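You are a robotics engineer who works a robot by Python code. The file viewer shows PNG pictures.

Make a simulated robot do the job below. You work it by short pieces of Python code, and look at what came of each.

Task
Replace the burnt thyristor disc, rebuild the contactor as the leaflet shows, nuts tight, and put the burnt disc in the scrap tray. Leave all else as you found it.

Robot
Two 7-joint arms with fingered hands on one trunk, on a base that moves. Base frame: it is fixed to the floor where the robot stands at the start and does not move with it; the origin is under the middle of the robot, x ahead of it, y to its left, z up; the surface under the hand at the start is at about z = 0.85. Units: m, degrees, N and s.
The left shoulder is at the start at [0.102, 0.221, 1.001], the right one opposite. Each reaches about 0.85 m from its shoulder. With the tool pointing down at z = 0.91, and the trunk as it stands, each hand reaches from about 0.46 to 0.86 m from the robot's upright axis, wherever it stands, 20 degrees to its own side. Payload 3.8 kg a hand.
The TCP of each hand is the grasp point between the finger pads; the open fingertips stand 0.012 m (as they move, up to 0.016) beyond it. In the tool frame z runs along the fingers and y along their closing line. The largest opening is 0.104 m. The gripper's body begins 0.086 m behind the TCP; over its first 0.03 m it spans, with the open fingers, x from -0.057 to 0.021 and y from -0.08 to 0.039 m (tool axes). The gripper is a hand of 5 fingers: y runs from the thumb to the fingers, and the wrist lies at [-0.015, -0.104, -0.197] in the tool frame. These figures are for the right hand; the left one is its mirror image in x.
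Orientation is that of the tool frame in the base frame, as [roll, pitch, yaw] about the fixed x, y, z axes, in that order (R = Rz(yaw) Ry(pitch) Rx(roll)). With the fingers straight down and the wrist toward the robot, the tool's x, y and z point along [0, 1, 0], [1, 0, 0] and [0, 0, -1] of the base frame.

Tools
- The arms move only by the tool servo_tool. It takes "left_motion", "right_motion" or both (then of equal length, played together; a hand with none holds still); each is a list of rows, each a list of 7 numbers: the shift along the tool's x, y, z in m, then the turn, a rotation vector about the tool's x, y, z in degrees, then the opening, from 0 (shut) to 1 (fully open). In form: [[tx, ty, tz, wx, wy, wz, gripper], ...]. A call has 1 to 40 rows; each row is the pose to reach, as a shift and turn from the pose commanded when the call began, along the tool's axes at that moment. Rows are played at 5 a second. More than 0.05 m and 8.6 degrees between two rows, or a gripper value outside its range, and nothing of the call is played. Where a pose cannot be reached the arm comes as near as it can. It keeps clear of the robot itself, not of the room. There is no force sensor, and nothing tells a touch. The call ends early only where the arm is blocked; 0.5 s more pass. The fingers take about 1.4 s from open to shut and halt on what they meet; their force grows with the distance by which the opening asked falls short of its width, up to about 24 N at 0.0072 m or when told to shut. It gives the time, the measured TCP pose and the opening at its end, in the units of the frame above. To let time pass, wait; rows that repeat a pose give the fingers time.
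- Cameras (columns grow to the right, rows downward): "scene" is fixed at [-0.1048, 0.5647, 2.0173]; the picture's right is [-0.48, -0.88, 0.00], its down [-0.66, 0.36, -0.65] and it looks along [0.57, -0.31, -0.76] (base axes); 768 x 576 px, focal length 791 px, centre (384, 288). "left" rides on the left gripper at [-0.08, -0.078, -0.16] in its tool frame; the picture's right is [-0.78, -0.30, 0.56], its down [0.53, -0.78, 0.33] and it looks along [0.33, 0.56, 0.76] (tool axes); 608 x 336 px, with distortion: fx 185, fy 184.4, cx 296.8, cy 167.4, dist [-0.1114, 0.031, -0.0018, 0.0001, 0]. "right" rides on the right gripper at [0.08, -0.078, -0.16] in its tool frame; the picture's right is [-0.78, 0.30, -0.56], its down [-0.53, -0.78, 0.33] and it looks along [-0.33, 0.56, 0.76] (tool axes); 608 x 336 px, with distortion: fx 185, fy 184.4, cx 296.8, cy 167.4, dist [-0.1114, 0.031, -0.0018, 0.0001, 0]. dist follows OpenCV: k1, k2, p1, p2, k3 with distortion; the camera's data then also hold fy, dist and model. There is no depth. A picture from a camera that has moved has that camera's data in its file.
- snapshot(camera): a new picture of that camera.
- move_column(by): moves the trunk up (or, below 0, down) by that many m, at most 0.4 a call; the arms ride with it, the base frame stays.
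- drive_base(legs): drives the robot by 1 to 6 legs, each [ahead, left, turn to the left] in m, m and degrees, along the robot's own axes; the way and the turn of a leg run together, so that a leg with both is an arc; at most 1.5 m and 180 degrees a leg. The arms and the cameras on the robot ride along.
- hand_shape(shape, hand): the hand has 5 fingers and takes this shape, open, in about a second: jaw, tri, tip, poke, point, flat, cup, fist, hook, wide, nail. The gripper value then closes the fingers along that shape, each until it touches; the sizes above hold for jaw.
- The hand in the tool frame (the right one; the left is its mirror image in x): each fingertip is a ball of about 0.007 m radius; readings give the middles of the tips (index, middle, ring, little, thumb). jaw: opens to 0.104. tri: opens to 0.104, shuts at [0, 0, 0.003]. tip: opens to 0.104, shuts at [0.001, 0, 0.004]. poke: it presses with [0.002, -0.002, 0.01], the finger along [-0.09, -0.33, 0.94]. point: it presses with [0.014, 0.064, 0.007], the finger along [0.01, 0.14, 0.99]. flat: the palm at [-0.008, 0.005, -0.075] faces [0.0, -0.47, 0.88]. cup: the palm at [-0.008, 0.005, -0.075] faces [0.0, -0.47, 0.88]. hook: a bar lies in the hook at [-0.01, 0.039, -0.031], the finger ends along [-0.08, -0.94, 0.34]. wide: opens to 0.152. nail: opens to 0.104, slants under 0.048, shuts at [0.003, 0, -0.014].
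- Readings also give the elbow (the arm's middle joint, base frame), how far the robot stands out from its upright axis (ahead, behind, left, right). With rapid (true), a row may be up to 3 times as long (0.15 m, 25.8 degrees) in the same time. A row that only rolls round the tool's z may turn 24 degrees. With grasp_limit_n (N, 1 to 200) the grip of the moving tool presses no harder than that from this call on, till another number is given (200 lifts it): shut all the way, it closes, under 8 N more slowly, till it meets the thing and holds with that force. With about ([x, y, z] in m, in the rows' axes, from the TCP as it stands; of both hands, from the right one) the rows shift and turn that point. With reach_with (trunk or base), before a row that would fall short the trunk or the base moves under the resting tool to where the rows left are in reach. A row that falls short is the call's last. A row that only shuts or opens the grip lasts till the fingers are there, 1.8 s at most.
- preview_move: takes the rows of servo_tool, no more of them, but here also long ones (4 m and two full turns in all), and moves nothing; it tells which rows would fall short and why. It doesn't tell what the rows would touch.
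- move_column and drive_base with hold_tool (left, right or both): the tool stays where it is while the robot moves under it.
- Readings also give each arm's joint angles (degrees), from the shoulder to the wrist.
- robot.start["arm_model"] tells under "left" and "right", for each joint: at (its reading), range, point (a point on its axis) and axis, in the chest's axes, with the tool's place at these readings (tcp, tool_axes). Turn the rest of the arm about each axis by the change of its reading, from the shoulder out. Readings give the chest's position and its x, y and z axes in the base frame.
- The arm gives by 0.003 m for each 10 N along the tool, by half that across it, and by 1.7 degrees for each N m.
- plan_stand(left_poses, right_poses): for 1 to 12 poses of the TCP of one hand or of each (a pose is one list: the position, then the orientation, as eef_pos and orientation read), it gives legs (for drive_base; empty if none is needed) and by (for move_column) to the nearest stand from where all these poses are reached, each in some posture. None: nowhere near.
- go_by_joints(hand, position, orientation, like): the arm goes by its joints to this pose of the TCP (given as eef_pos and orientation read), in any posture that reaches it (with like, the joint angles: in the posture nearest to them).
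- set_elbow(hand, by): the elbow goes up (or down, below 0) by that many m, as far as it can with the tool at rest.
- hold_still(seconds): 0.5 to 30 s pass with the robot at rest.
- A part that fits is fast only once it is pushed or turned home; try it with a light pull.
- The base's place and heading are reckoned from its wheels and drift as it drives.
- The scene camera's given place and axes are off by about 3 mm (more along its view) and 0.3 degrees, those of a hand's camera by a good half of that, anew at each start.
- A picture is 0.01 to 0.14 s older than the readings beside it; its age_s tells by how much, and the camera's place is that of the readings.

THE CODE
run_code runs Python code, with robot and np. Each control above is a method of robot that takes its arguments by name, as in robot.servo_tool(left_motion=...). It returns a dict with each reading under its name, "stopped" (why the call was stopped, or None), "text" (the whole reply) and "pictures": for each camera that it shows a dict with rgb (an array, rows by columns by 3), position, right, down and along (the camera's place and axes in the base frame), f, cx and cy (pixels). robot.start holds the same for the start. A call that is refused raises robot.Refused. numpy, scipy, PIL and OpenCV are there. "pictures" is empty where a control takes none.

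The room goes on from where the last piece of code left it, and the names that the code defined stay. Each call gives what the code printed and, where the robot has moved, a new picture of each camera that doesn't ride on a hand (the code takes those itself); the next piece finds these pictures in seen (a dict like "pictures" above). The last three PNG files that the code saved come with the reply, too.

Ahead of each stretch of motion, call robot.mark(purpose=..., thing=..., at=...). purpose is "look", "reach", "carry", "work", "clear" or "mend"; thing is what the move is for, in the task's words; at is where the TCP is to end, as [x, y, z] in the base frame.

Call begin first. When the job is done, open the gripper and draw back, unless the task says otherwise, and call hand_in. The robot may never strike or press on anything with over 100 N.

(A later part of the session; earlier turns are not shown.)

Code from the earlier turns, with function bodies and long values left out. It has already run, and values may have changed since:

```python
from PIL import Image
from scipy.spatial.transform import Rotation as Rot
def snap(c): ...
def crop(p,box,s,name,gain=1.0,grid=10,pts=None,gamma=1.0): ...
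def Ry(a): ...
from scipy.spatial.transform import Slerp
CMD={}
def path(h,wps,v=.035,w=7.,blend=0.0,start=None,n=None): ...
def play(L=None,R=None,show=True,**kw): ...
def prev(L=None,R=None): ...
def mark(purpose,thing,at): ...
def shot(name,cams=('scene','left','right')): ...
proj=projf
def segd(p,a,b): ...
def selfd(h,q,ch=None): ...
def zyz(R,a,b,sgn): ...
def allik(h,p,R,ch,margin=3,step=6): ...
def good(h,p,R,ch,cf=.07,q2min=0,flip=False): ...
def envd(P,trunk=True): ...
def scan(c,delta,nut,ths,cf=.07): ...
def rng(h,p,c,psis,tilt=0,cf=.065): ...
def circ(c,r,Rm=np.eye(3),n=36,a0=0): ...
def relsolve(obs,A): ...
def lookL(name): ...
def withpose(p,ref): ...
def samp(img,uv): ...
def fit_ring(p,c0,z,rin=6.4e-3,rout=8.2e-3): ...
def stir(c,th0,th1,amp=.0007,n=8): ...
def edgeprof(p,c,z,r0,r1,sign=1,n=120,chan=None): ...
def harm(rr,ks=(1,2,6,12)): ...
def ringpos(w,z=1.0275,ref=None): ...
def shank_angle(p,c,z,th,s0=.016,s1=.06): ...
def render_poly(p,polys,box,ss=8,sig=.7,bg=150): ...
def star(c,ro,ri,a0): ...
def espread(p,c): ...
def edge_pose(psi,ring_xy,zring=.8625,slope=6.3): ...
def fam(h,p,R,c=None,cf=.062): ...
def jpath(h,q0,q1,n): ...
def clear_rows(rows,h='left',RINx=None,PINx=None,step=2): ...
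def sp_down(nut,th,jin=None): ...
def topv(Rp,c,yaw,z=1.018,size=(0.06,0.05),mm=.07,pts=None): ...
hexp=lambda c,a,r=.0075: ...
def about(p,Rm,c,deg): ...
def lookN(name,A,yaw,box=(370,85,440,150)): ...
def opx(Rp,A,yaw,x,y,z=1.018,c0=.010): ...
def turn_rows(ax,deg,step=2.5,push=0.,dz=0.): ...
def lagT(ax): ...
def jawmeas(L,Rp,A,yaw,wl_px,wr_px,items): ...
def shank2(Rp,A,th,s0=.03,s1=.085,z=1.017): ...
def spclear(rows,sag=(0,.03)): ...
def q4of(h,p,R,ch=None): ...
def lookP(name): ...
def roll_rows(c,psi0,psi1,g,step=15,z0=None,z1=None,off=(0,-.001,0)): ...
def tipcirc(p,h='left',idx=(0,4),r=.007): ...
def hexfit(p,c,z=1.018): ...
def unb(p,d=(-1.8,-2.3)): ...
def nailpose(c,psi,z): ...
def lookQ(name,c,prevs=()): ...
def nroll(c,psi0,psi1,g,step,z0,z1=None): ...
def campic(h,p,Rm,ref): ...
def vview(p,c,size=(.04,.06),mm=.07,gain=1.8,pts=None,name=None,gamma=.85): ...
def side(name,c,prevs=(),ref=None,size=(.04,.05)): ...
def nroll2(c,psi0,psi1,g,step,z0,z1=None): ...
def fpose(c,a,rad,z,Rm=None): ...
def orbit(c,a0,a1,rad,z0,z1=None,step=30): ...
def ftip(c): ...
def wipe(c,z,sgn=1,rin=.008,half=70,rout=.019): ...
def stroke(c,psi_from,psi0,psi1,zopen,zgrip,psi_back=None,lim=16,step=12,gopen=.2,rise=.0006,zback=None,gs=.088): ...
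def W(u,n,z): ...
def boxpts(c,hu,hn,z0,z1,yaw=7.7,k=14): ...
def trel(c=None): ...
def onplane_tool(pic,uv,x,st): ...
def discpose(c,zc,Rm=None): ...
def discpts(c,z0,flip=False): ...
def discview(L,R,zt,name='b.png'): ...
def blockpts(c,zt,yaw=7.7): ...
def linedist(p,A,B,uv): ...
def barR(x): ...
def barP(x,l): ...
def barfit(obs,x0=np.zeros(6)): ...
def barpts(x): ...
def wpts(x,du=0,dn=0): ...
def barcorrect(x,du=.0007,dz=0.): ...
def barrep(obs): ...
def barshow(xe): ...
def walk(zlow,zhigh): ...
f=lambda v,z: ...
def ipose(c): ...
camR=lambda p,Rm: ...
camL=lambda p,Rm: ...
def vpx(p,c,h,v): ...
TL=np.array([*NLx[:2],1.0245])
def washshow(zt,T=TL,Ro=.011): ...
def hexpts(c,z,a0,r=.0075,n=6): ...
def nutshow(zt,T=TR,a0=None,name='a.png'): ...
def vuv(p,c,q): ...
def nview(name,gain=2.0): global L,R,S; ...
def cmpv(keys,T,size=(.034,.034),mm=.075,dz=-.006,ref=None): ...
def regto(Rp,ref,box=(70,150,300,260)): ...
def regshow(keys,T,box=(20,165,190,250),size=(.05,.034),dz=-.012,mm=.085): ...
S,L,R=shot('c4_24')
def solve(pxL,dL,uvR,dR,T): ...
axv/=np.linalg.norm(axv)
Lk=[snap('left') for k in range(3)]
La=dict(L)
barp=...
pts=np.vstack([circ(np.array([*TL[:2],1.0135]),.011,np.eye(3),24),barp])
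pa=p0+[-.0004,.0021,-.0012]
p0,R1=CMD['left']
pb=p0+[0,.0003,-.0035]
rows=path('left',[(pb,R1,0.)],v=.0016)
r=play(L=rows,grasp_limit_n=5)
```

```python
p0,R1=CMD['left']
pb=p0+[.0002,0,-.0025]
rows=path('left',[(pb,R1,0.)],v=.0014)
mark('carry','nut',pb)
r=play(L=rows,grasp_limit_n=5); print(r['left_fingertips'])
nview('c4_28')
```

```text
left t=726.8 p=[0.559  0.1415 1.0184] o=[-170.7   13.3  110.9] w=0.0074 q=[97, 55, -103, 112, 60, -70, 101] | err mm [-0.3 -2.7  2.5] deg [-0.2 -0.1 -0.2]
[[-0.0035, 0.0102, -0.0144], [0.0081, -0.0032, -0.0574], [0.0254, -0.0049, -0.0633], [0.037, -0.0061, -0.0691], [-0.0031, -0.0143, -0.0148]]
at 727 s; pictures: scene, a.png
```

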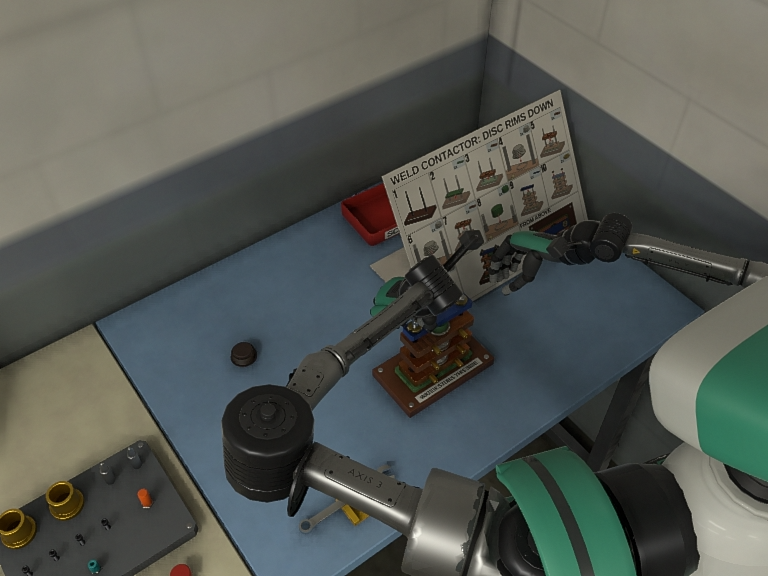

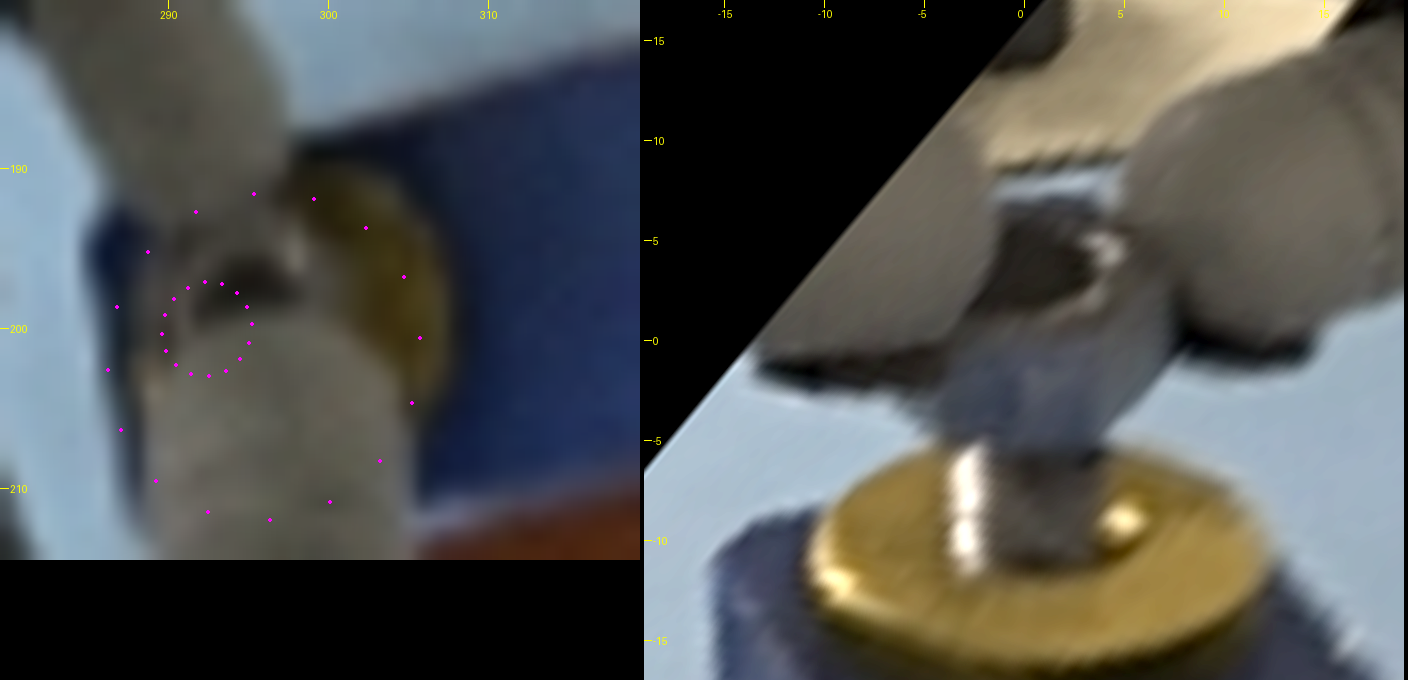

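```python
p0,R1=CMD['left']
Q=Rot.from_rotvec(axv*np.radians(9)).as_matrix()
pa=p0+[0,0,.0025]
pb=TL+Q@(pa-TL)+[-.0003,0,0.0005]; R2=Q@R1
rows=[(pa,R1,0.)]+path('left',[(pb,R2,0.)],v=.002,w=4,start=(pa,R1,0.))
t=prev(L=rows); print(t[:60],pb); assert t.lower().startswith('every')
mark('mend','nut',pb)
r=play(L=rows,grasp_limit_n=5); print(r['left_fingertips'])
nview('c4_29')
```

```text
every row is in reach
left fingertips at the last pose, as n [0.5588 0.1433 1.0191]
left t=728.4 p=[0.5579 0.1437 1.0181] o=[-164.9   20.3  112.5] w=0.0071 q=[95, 60, -100, 112, 64, -62, 98] | err mm [-0.9  0.4 -1. ] deg [-0.1  0.1 -0.2]
[[-0.0024, 0.0103, -0.0131], [0.0081, -0.0032, -0.0574], [0.0254, -0.0049, -0.0633], [0.037, -0.0061, -0.0691], [-0.0027, -0.0133, -0.0148]]
at 728 s; pictures: scene, a.png
```

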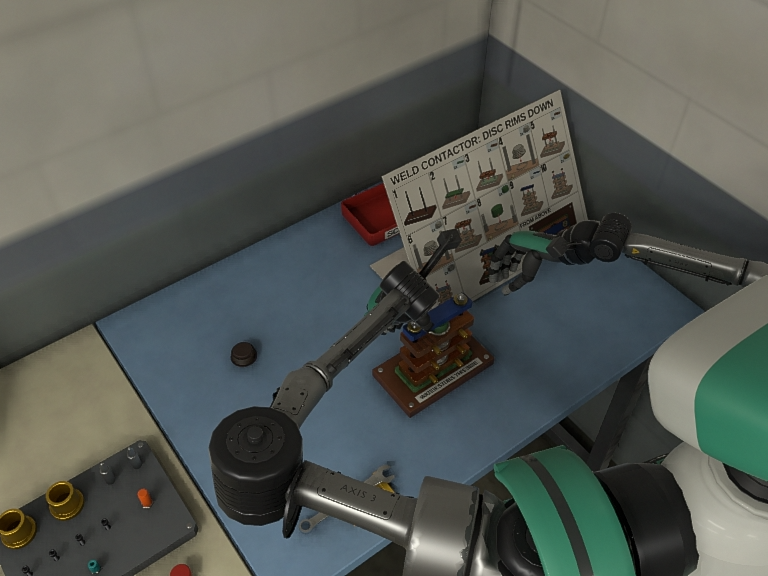

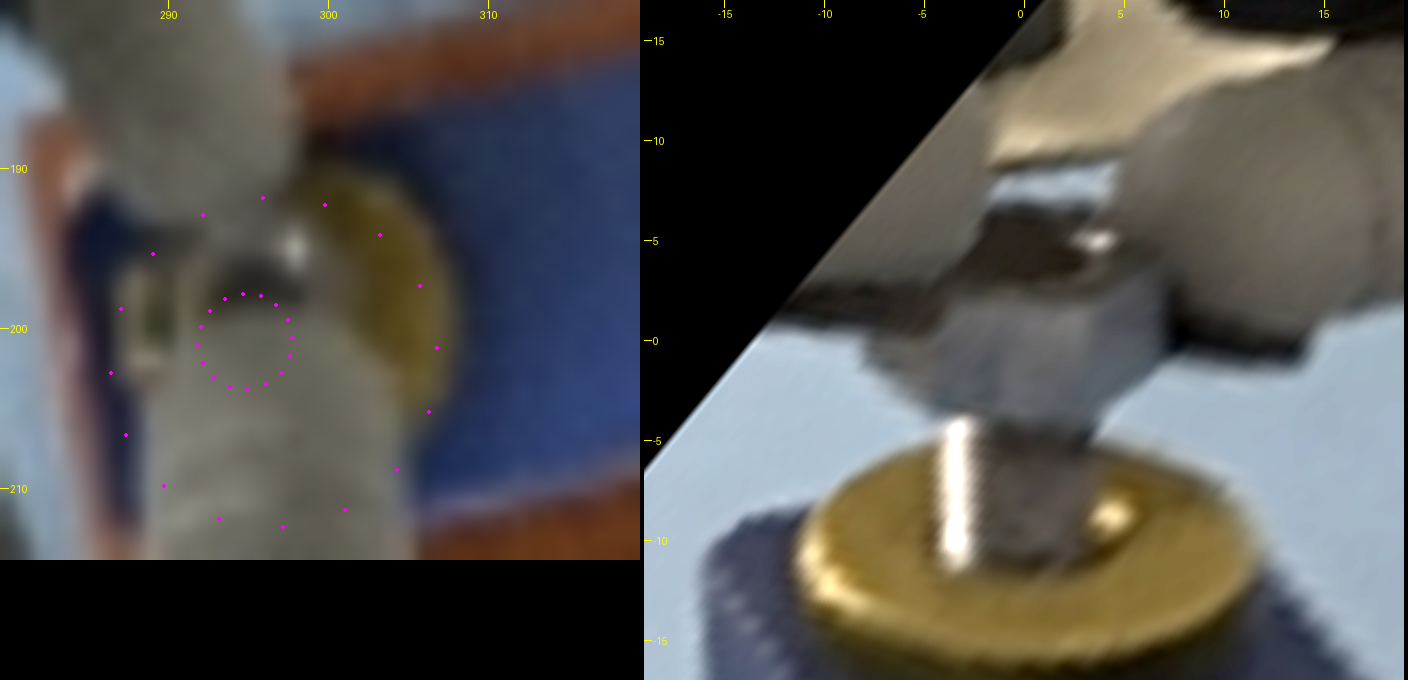

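```python
p0,R1=CMD['left']
pb=p0+[-.0003,.0004,-.0025]
rows=path('left',[(pb,R1,0.)],v=.0014)
mark('carry','nut',pb)
r=play(L=rows,grasp_limit_n=5); print(r['left_fingertips'])
nview('c4_30')
```

```text
left t=729.1 p=[0.5596 0.1436 1.0179] o=[-165.    20.3  112.4] w=0.0071 q=[95, 60, -101, 112, 64, -62, 98] | err mm [ 1.1 -0.1  1.3] deg [-0.1  0.  -0.3]
[[-0.0024, 0.0103, -0.0131], [0.0081, -0.0032, -0.0574], [0.0254, -0.0049, -0.0633], [0.037, -0.0061, -0.0691], [-0.0027, -0.0133, -0.0148]]
at 729 s; pictures: scene, a.png
```

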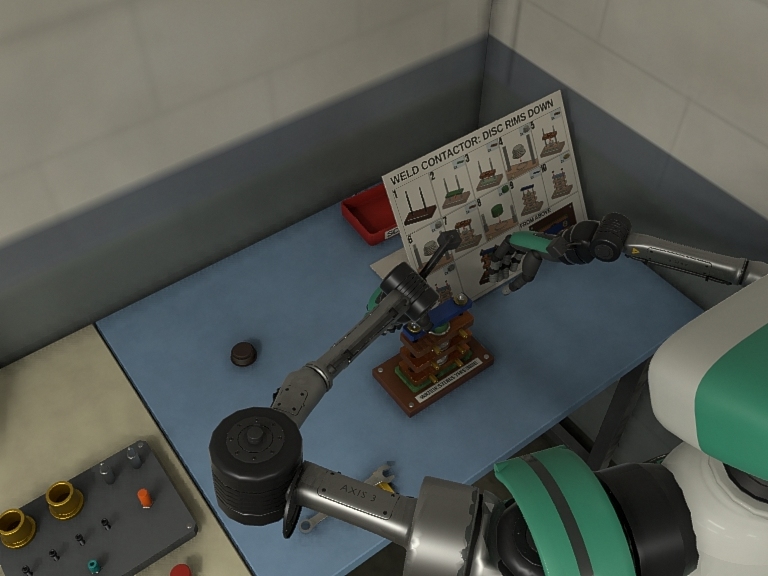

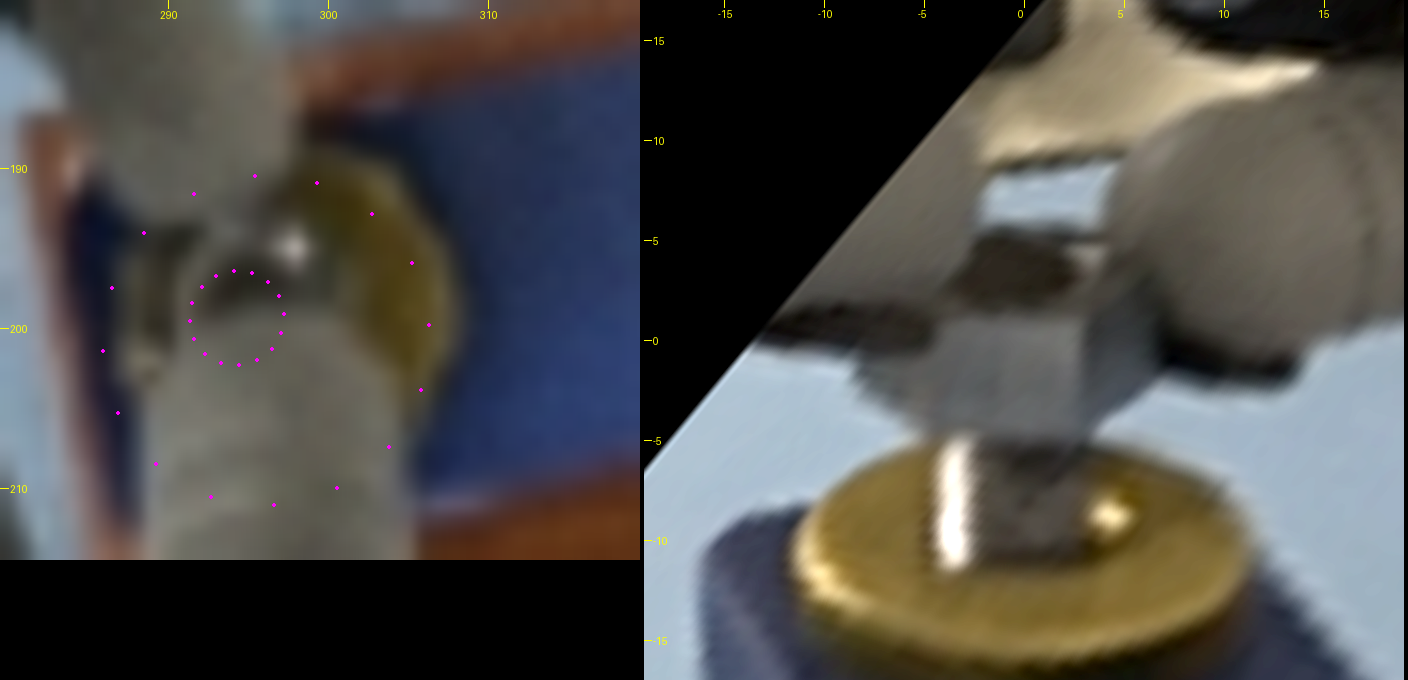

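```python
p0,R1=CMD['left']
pb=p0+[0,.0002,-.0025]
rows=path('left',[(pb,R1,0.)],v=.0014)
mark('carry','nut',pb)
r=play(L=rows,grasp_limit_n=5); print(r['left_fingertips'])
nview('c4_31')
```

```text
left t=729.7 p=[0.5587 0.1441 1.0148] o=[-164.9   20.3  112.5] w=0.0071 q=[94, 60, -101, 112, 64, -62, 98] | err mm [0.2 0.2 0.7] deg [-0.1  0.1 -0.2]
[[-0.0024, 0.0103, -0.0131], [0.0081, -0.0032, -0.0574], [0.0254, -0.0049, -0.0633], [0.037, -0.0061, -0.0691], [-0.0012, -0.0136, -0.0145]]
at 730 s; pictures: scene, a.png
```

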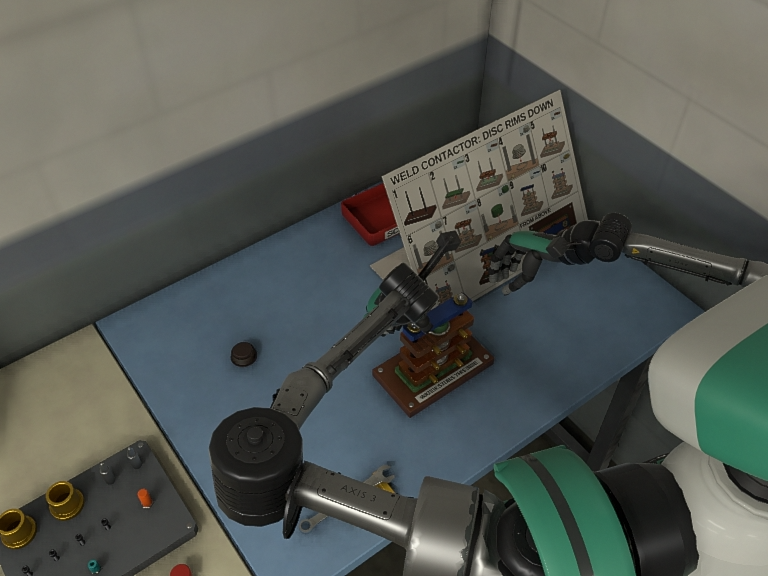

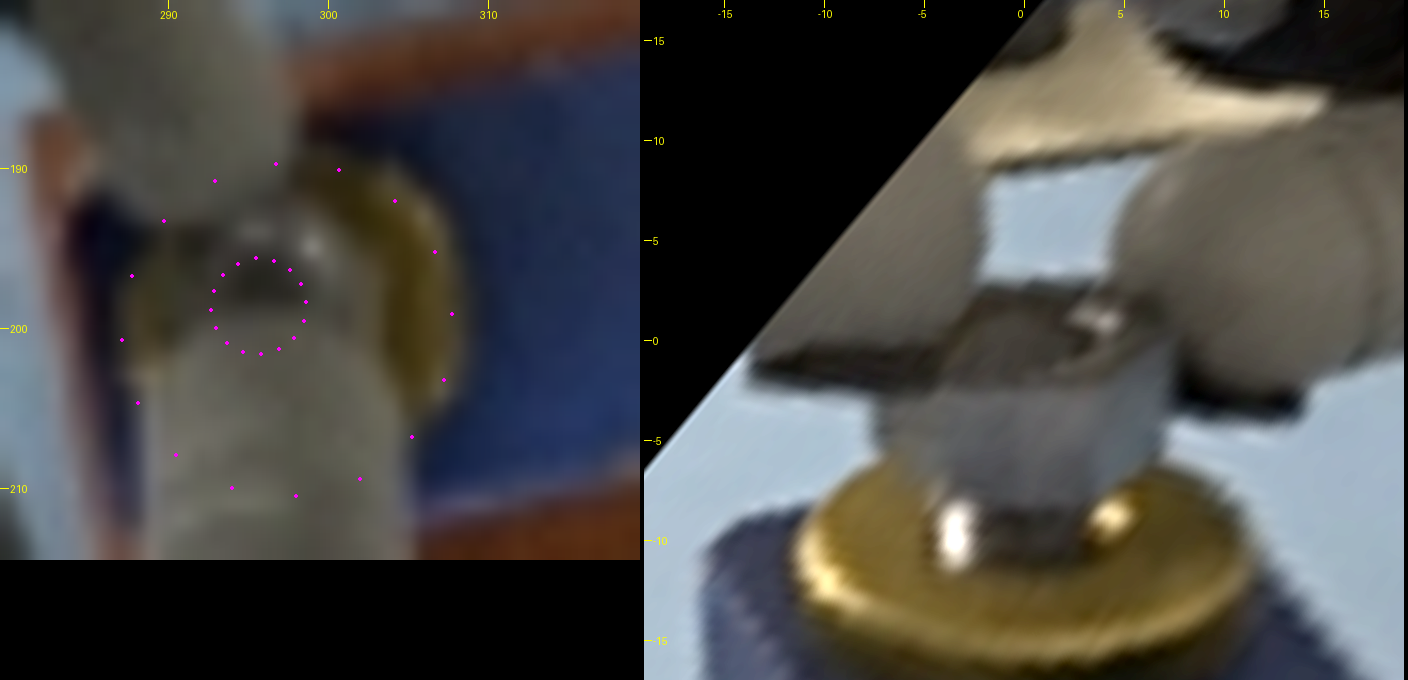

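```python
cL=np.array([*TL[:2],1.0185])+[.0012,0,0]
p0,R1=CMD['left']
pa,Ra_=nailpose(cL,117,1.0098)
# turn about the point between the tips
tp=np.array([-.003,-.001,-.014]); m0=p0+R1@tp; m1=pa+Ra_@tp
sl=Slerp([0,1],Rot.from_matrix(np.array([R1,Ra_])))
rows=[(p0,R1,.2)]+[(m0+(m1-m0)*k-sl(k).as_matrix()@tp,sl(k).as_matrix(),.2) for k in (.17,.47,.77,1.)]
t=prev(L=rows); print(t[:60],m0-TL,m1-TL); assert t.lower().startswith('every')
mark('work','nut',pa)
r=play(L=rows,grasp_limit_n=16)
nview('c4_32')
```

```text
every row is in reach
left fingertips at the last pose, as n [0.0038 0.0006 0.0036] [ 0.0011  0.0002 -0.0007]
left t=732.0 p=[0.5573 0.1506 1.0108] o=[179.8   0.1 116.9] w=0.0214 q=[101, 44, -108, 110, 56, -88, 109] | err mm [0.3 1.2 1. ] deg [ 0.  -0.2 -0.1]
at 732 s; pictures: scene, a.png
```

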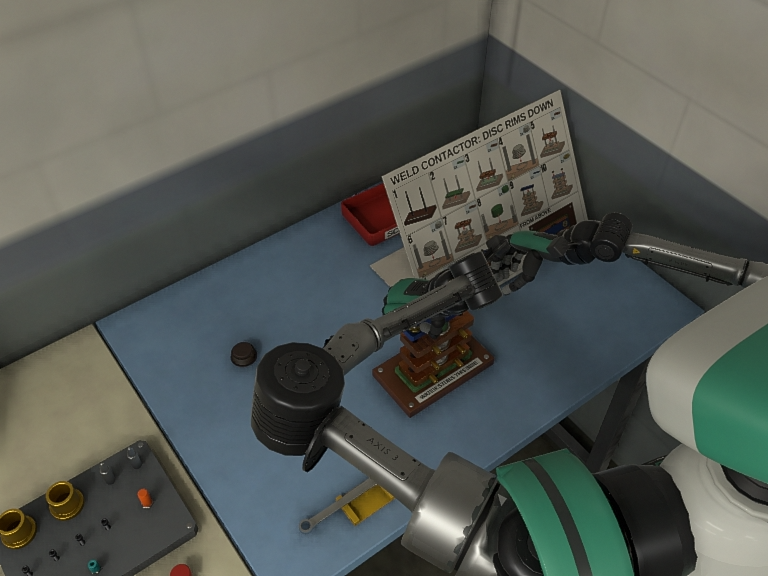

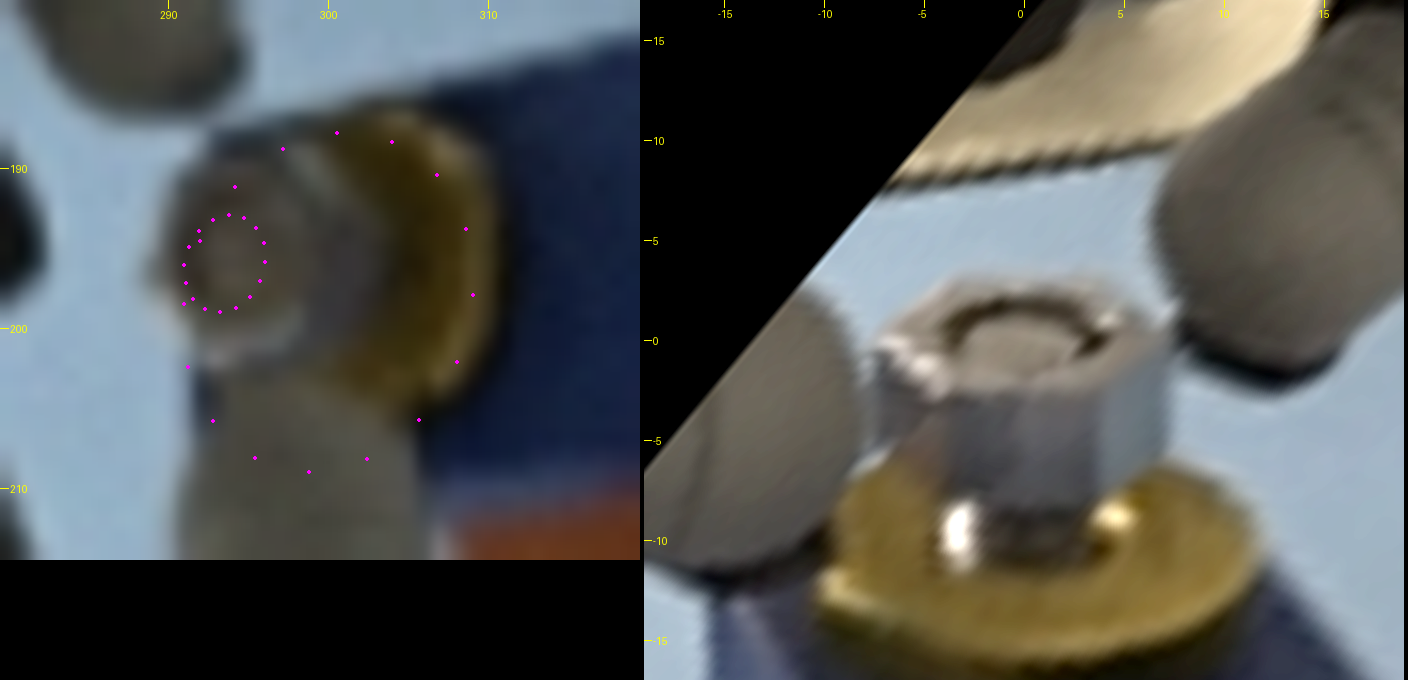

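```python
cL=cL+[.0003,-.0006,0]
rows=nroll(cL,117,174,.2,23,1.0095,1.0095)+nroll(cL,174,-8,.2,14,1.009,1.0084)
t=prev(L=rows); print(t[:100]); assert t.lower().startswith('every')
mark('work','nut',nailpose(cL,-8,1.008)[0])
e=stroke(cL,117,174,-8,1.0095,1.0086,psi_back=174,step=14,rise=-.0006,zback=1.009)
if e<3.8: e=stroke(cL,174,174,-8,1.009,1.0081,psi_back=110,step=14,rise=-.0006,zback=1.0086)
nview('c4_33')
```

```text
every row is in reach
left fingertips at the last pose, as now bent (base frame): [[0.555, 0.127, 1.
t 737.5 w 0.0098 err [-1.7  0.6 -1. ] tips rel [[-1.3, 11.0, 2.8], [-1.9, -13.7, 2.9]]
t 744.6 w 0.0095 err [-1.7 -0.5  0.5] tips rel [[-0.8, 13.2, 3.3], [-1.7, -12.6, 4.5]]
at 747 s; pictures: scene, a.png
```

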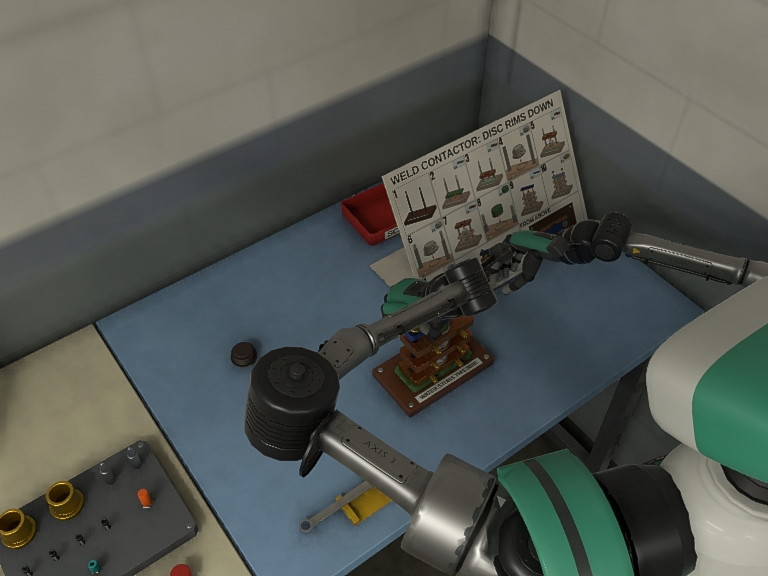

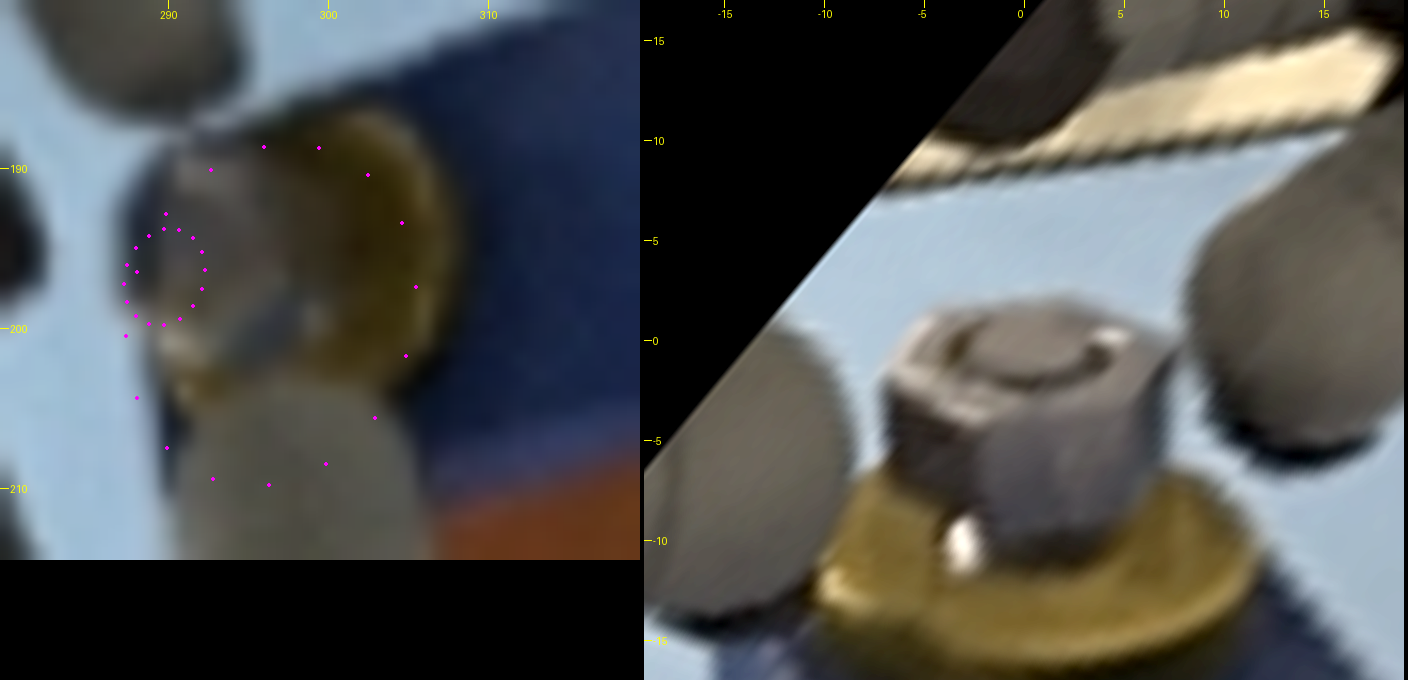

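```python
cL=cL+[.0005,.0002,0]
mark('work','nut',nailpose(cL,-8,1.005)[0])
top=1.0233; pf=110
for i in range(5):
    zo=1.0088; zg=max(1.0055,top-.0157)
    e=stroke(cL,pf,176,-8,zo,zg,psi_back=176 if i<4 else 110,step=14,rise=-.0005,zback=1.0088,gs=.088 if i<2 else .08); pf=176; top-=.000625
    if e>3.8: print('lateral',e); break
nview('c4_34')
```

```text
t 752.5 w 0.0097 err [-2.   0.1 -0.4] tips rel [[-2.0, 11.9, 0.8], [-2.6, -12.7, 3.6]]
t 759.9 w 0.0095 err [-0.4  0.2  0. ] tips rel [[0.2, 12.0, 2.6], [0.5, -13.2, 2.5]]
t 767.2 w 0.0095 err [-1.  -1.1  0.9] tips rel [[-1.1, 11.8, 2.8], [-0.6, -11.6, 4.5]]
t 775.5 w 0.0096 err [-0.6 -0.5  1.4] tips rel [[-0.7, 12.5, 2.1], [-1.0, -11.4, 4.9]]
t 783.5 w 0.0100 err [-0.7  0.7  2.8] tips rel [[-0.8, 10.8, 3.1], [0.8, -13.0, 5.0]]
at 786 s; pictures: scene, a.png
```

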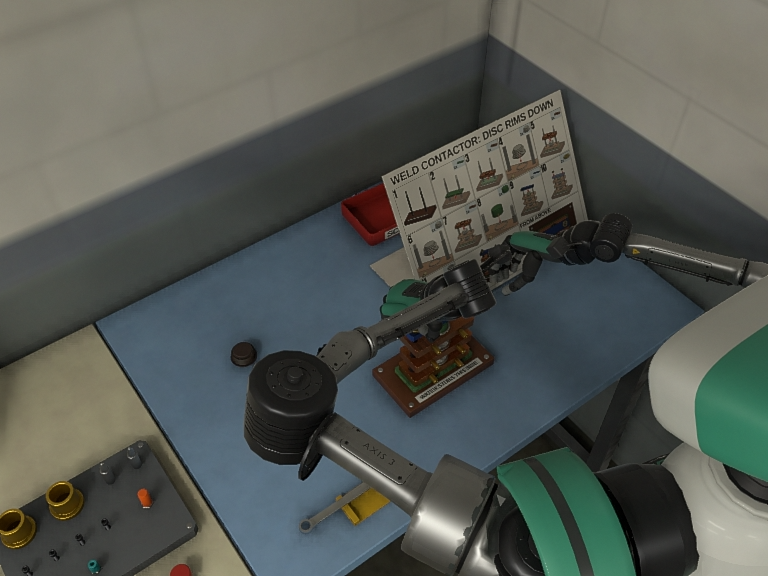

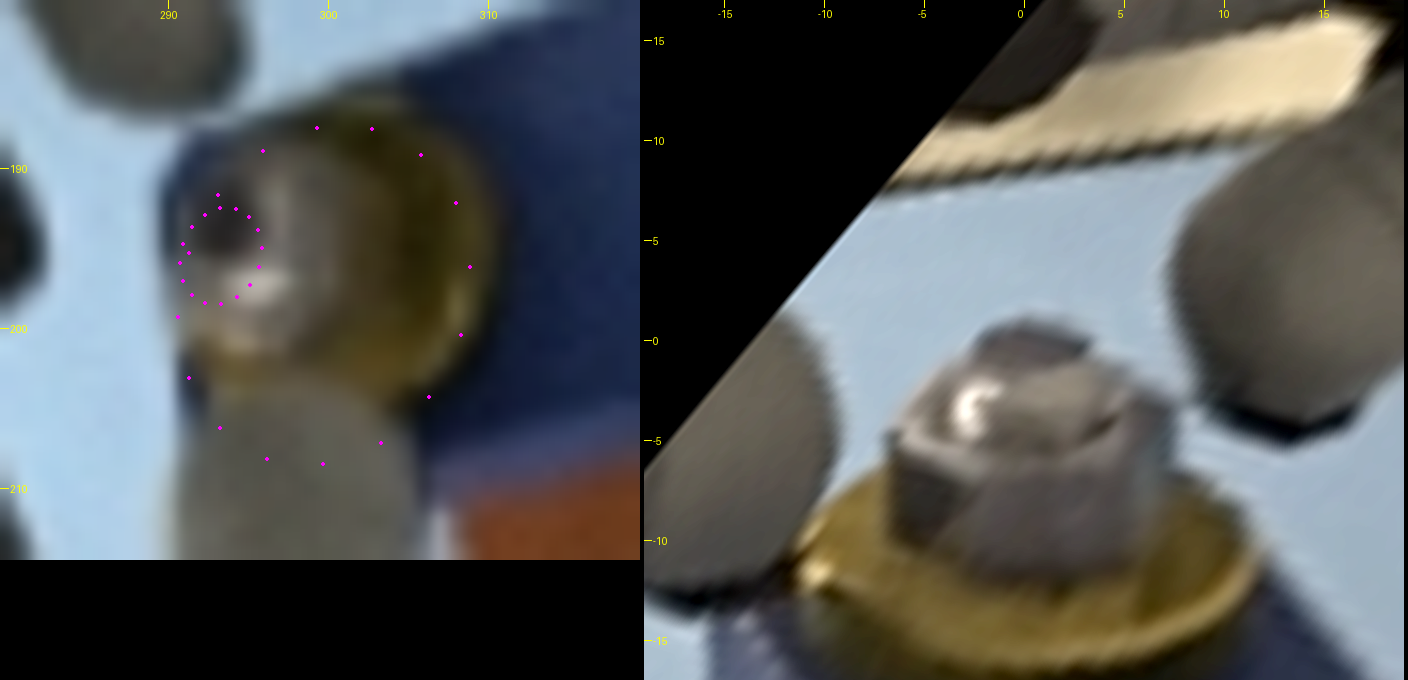

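```python
mark('work','nut',nailpose(cL,-8,1.005)[0])
pf=110
for i in range(2):
    e=stroke(cL,pf,176,-8,1.0088,1.0058,psi_back=176 if i<1 else 110,step=14,rise=-.0004,zback=1.0088,gs=.075); pf=176
    if e>3.8: print('lateral',e); break
S,L,R=shot('c4_35')
Image.fromarray(R['rgb']).resize((1216,672),Image.BICUBIC).save('b.png')
regshow(['c4_19','c4_34','c4_35'],TL,box=(110,165,300,280),mm=.07,size=(.045,.036),dz=-.009)
```

```text
t 791.2 w 0.0103 err [-0.2  0.1  3.2] tips rel [[0.5, 11.3, 4.8], [1.5, -12.3, 6.1]]
t 798.6 w 0.0098 err [ 0.7 -0.6  2.1] tips rel [[0.7, 12.1, 3.2], [-0.5, -11.6, 5.2]]
c4_19 1.0 [-0.  0.]
c4_34 0.905 [ 0.55 -0.01]
c4_35 0.909 [-0.54  0.32]
at 801 s; pictures: scene, b.png, a.png
```

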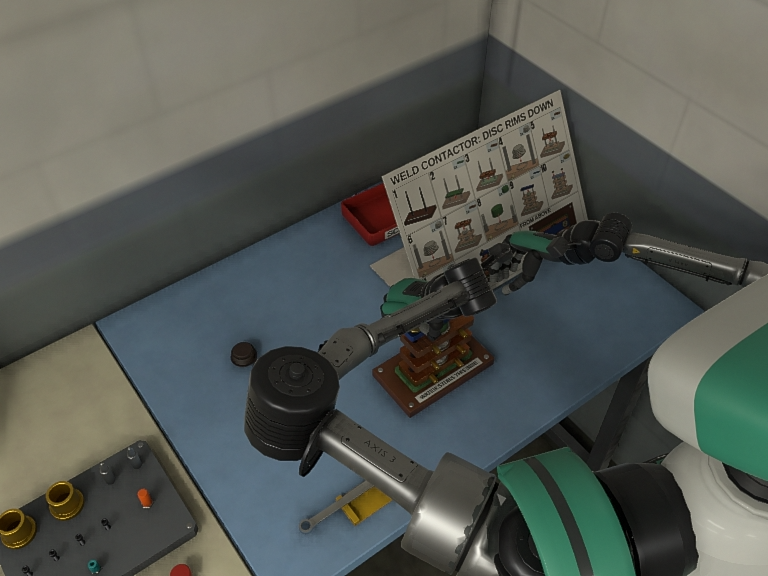

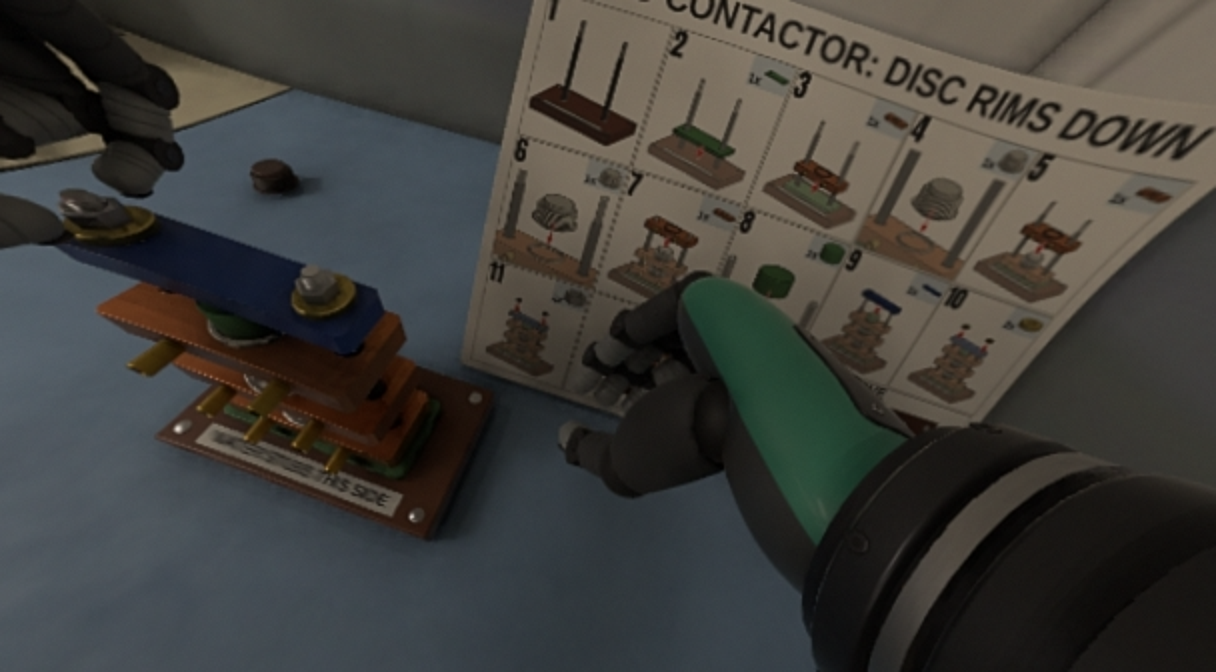

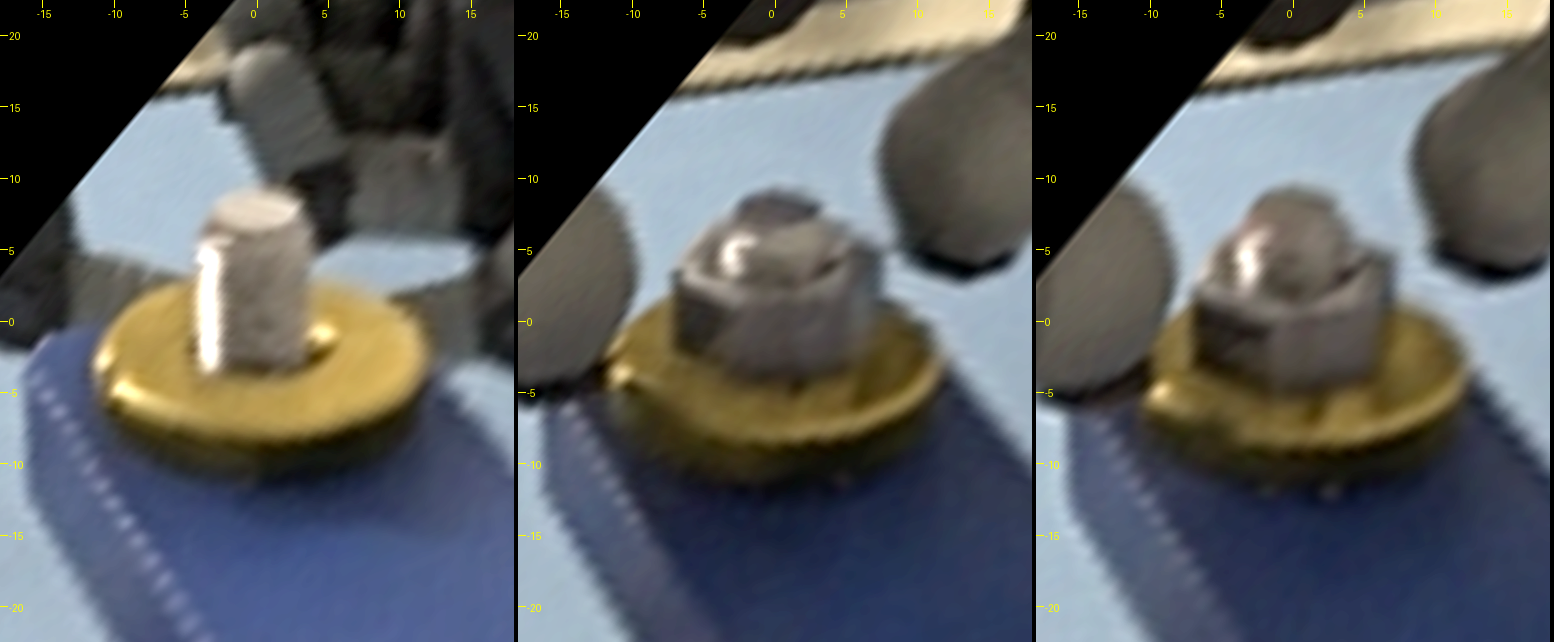

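```python
mark('work','nut',nailpose(cL,-8,1.005)[0])
rows=nroll(cL,110,182,.2,23,1.0088,1.0088); t=prev(L=rows); print(t[:40]); assert t.lower().startswith('every')
e=stroke(cL,110,182,-8,1.0086,1.0058,psi_back=110,step=14,rise=-.0004,zback=1.0088,gs=.07)
S,L,R=shot('c4_36')
regshow(['c4_34','c4_35','c4_36'],TL,box=(110,165,270,280),mm=.07,size=(.045,.036),dz=-.009)
```

```text
every row is in reach
left fingertips at
t 806.7 w 0.0101 err [-2.1 -0.9  2.3] tips rel [[-2.4, 13.5, 3.0], [-2.9, -11.7, 4.7]]
c4_34 0.938 [-0.17 -0.13]
c4_35 0.94 [-0.99  0.17]
c4_36 0.942 [-0.87  0.02]
at 809 s; pictures: scene, a.png
```

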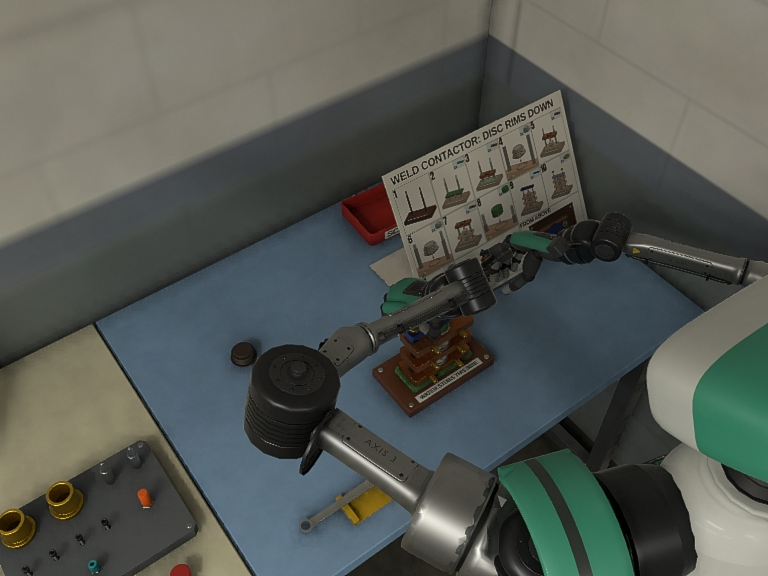

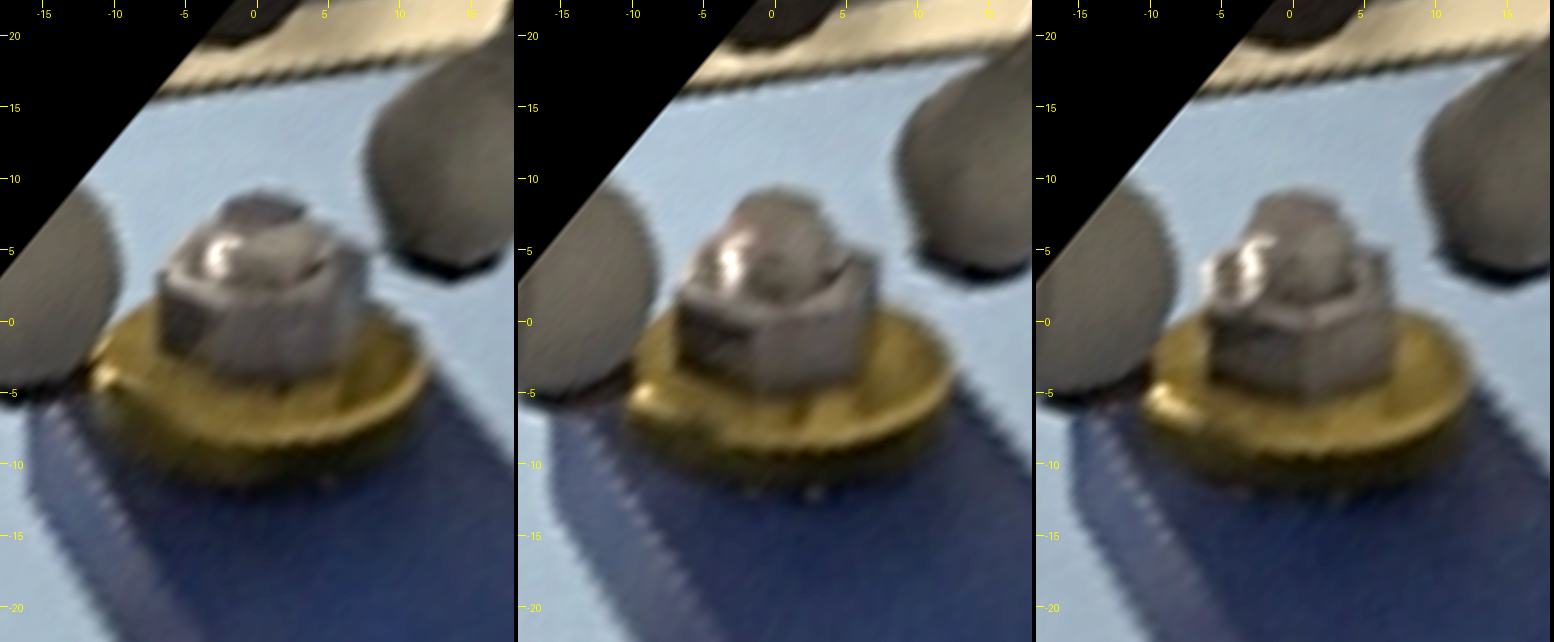

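```python
mark('work','nut',nailpose(cL,-8,1.005)[0])
e=stroke(cL+[.0004,0,0],110,146,-8,1.0084,1.0054,psi_back=110,step=13,rise=-.0003,zback=1.0088,gs=.065)
S,L,R=shot('c4_37')
regshow(['c4_35','c4_36','c4_37'],TL,box=(110,165,270,280),mm=.07,size=(.045,.036),dz=-.009)
```

```text
t 814.0 w 0.0081 err [-2.1  0.2  1.6] tips rel [[-2.5, 11.6, 1.2], [-2.2, -11.7, 4.4]]
c4_35 0.94 [-0.99  0.17]
c4_36 0.942 [-0.87  0.02]
c4_37 0.936 [0.46 0.68]
at 816 s; pictures: scene, a.png
```

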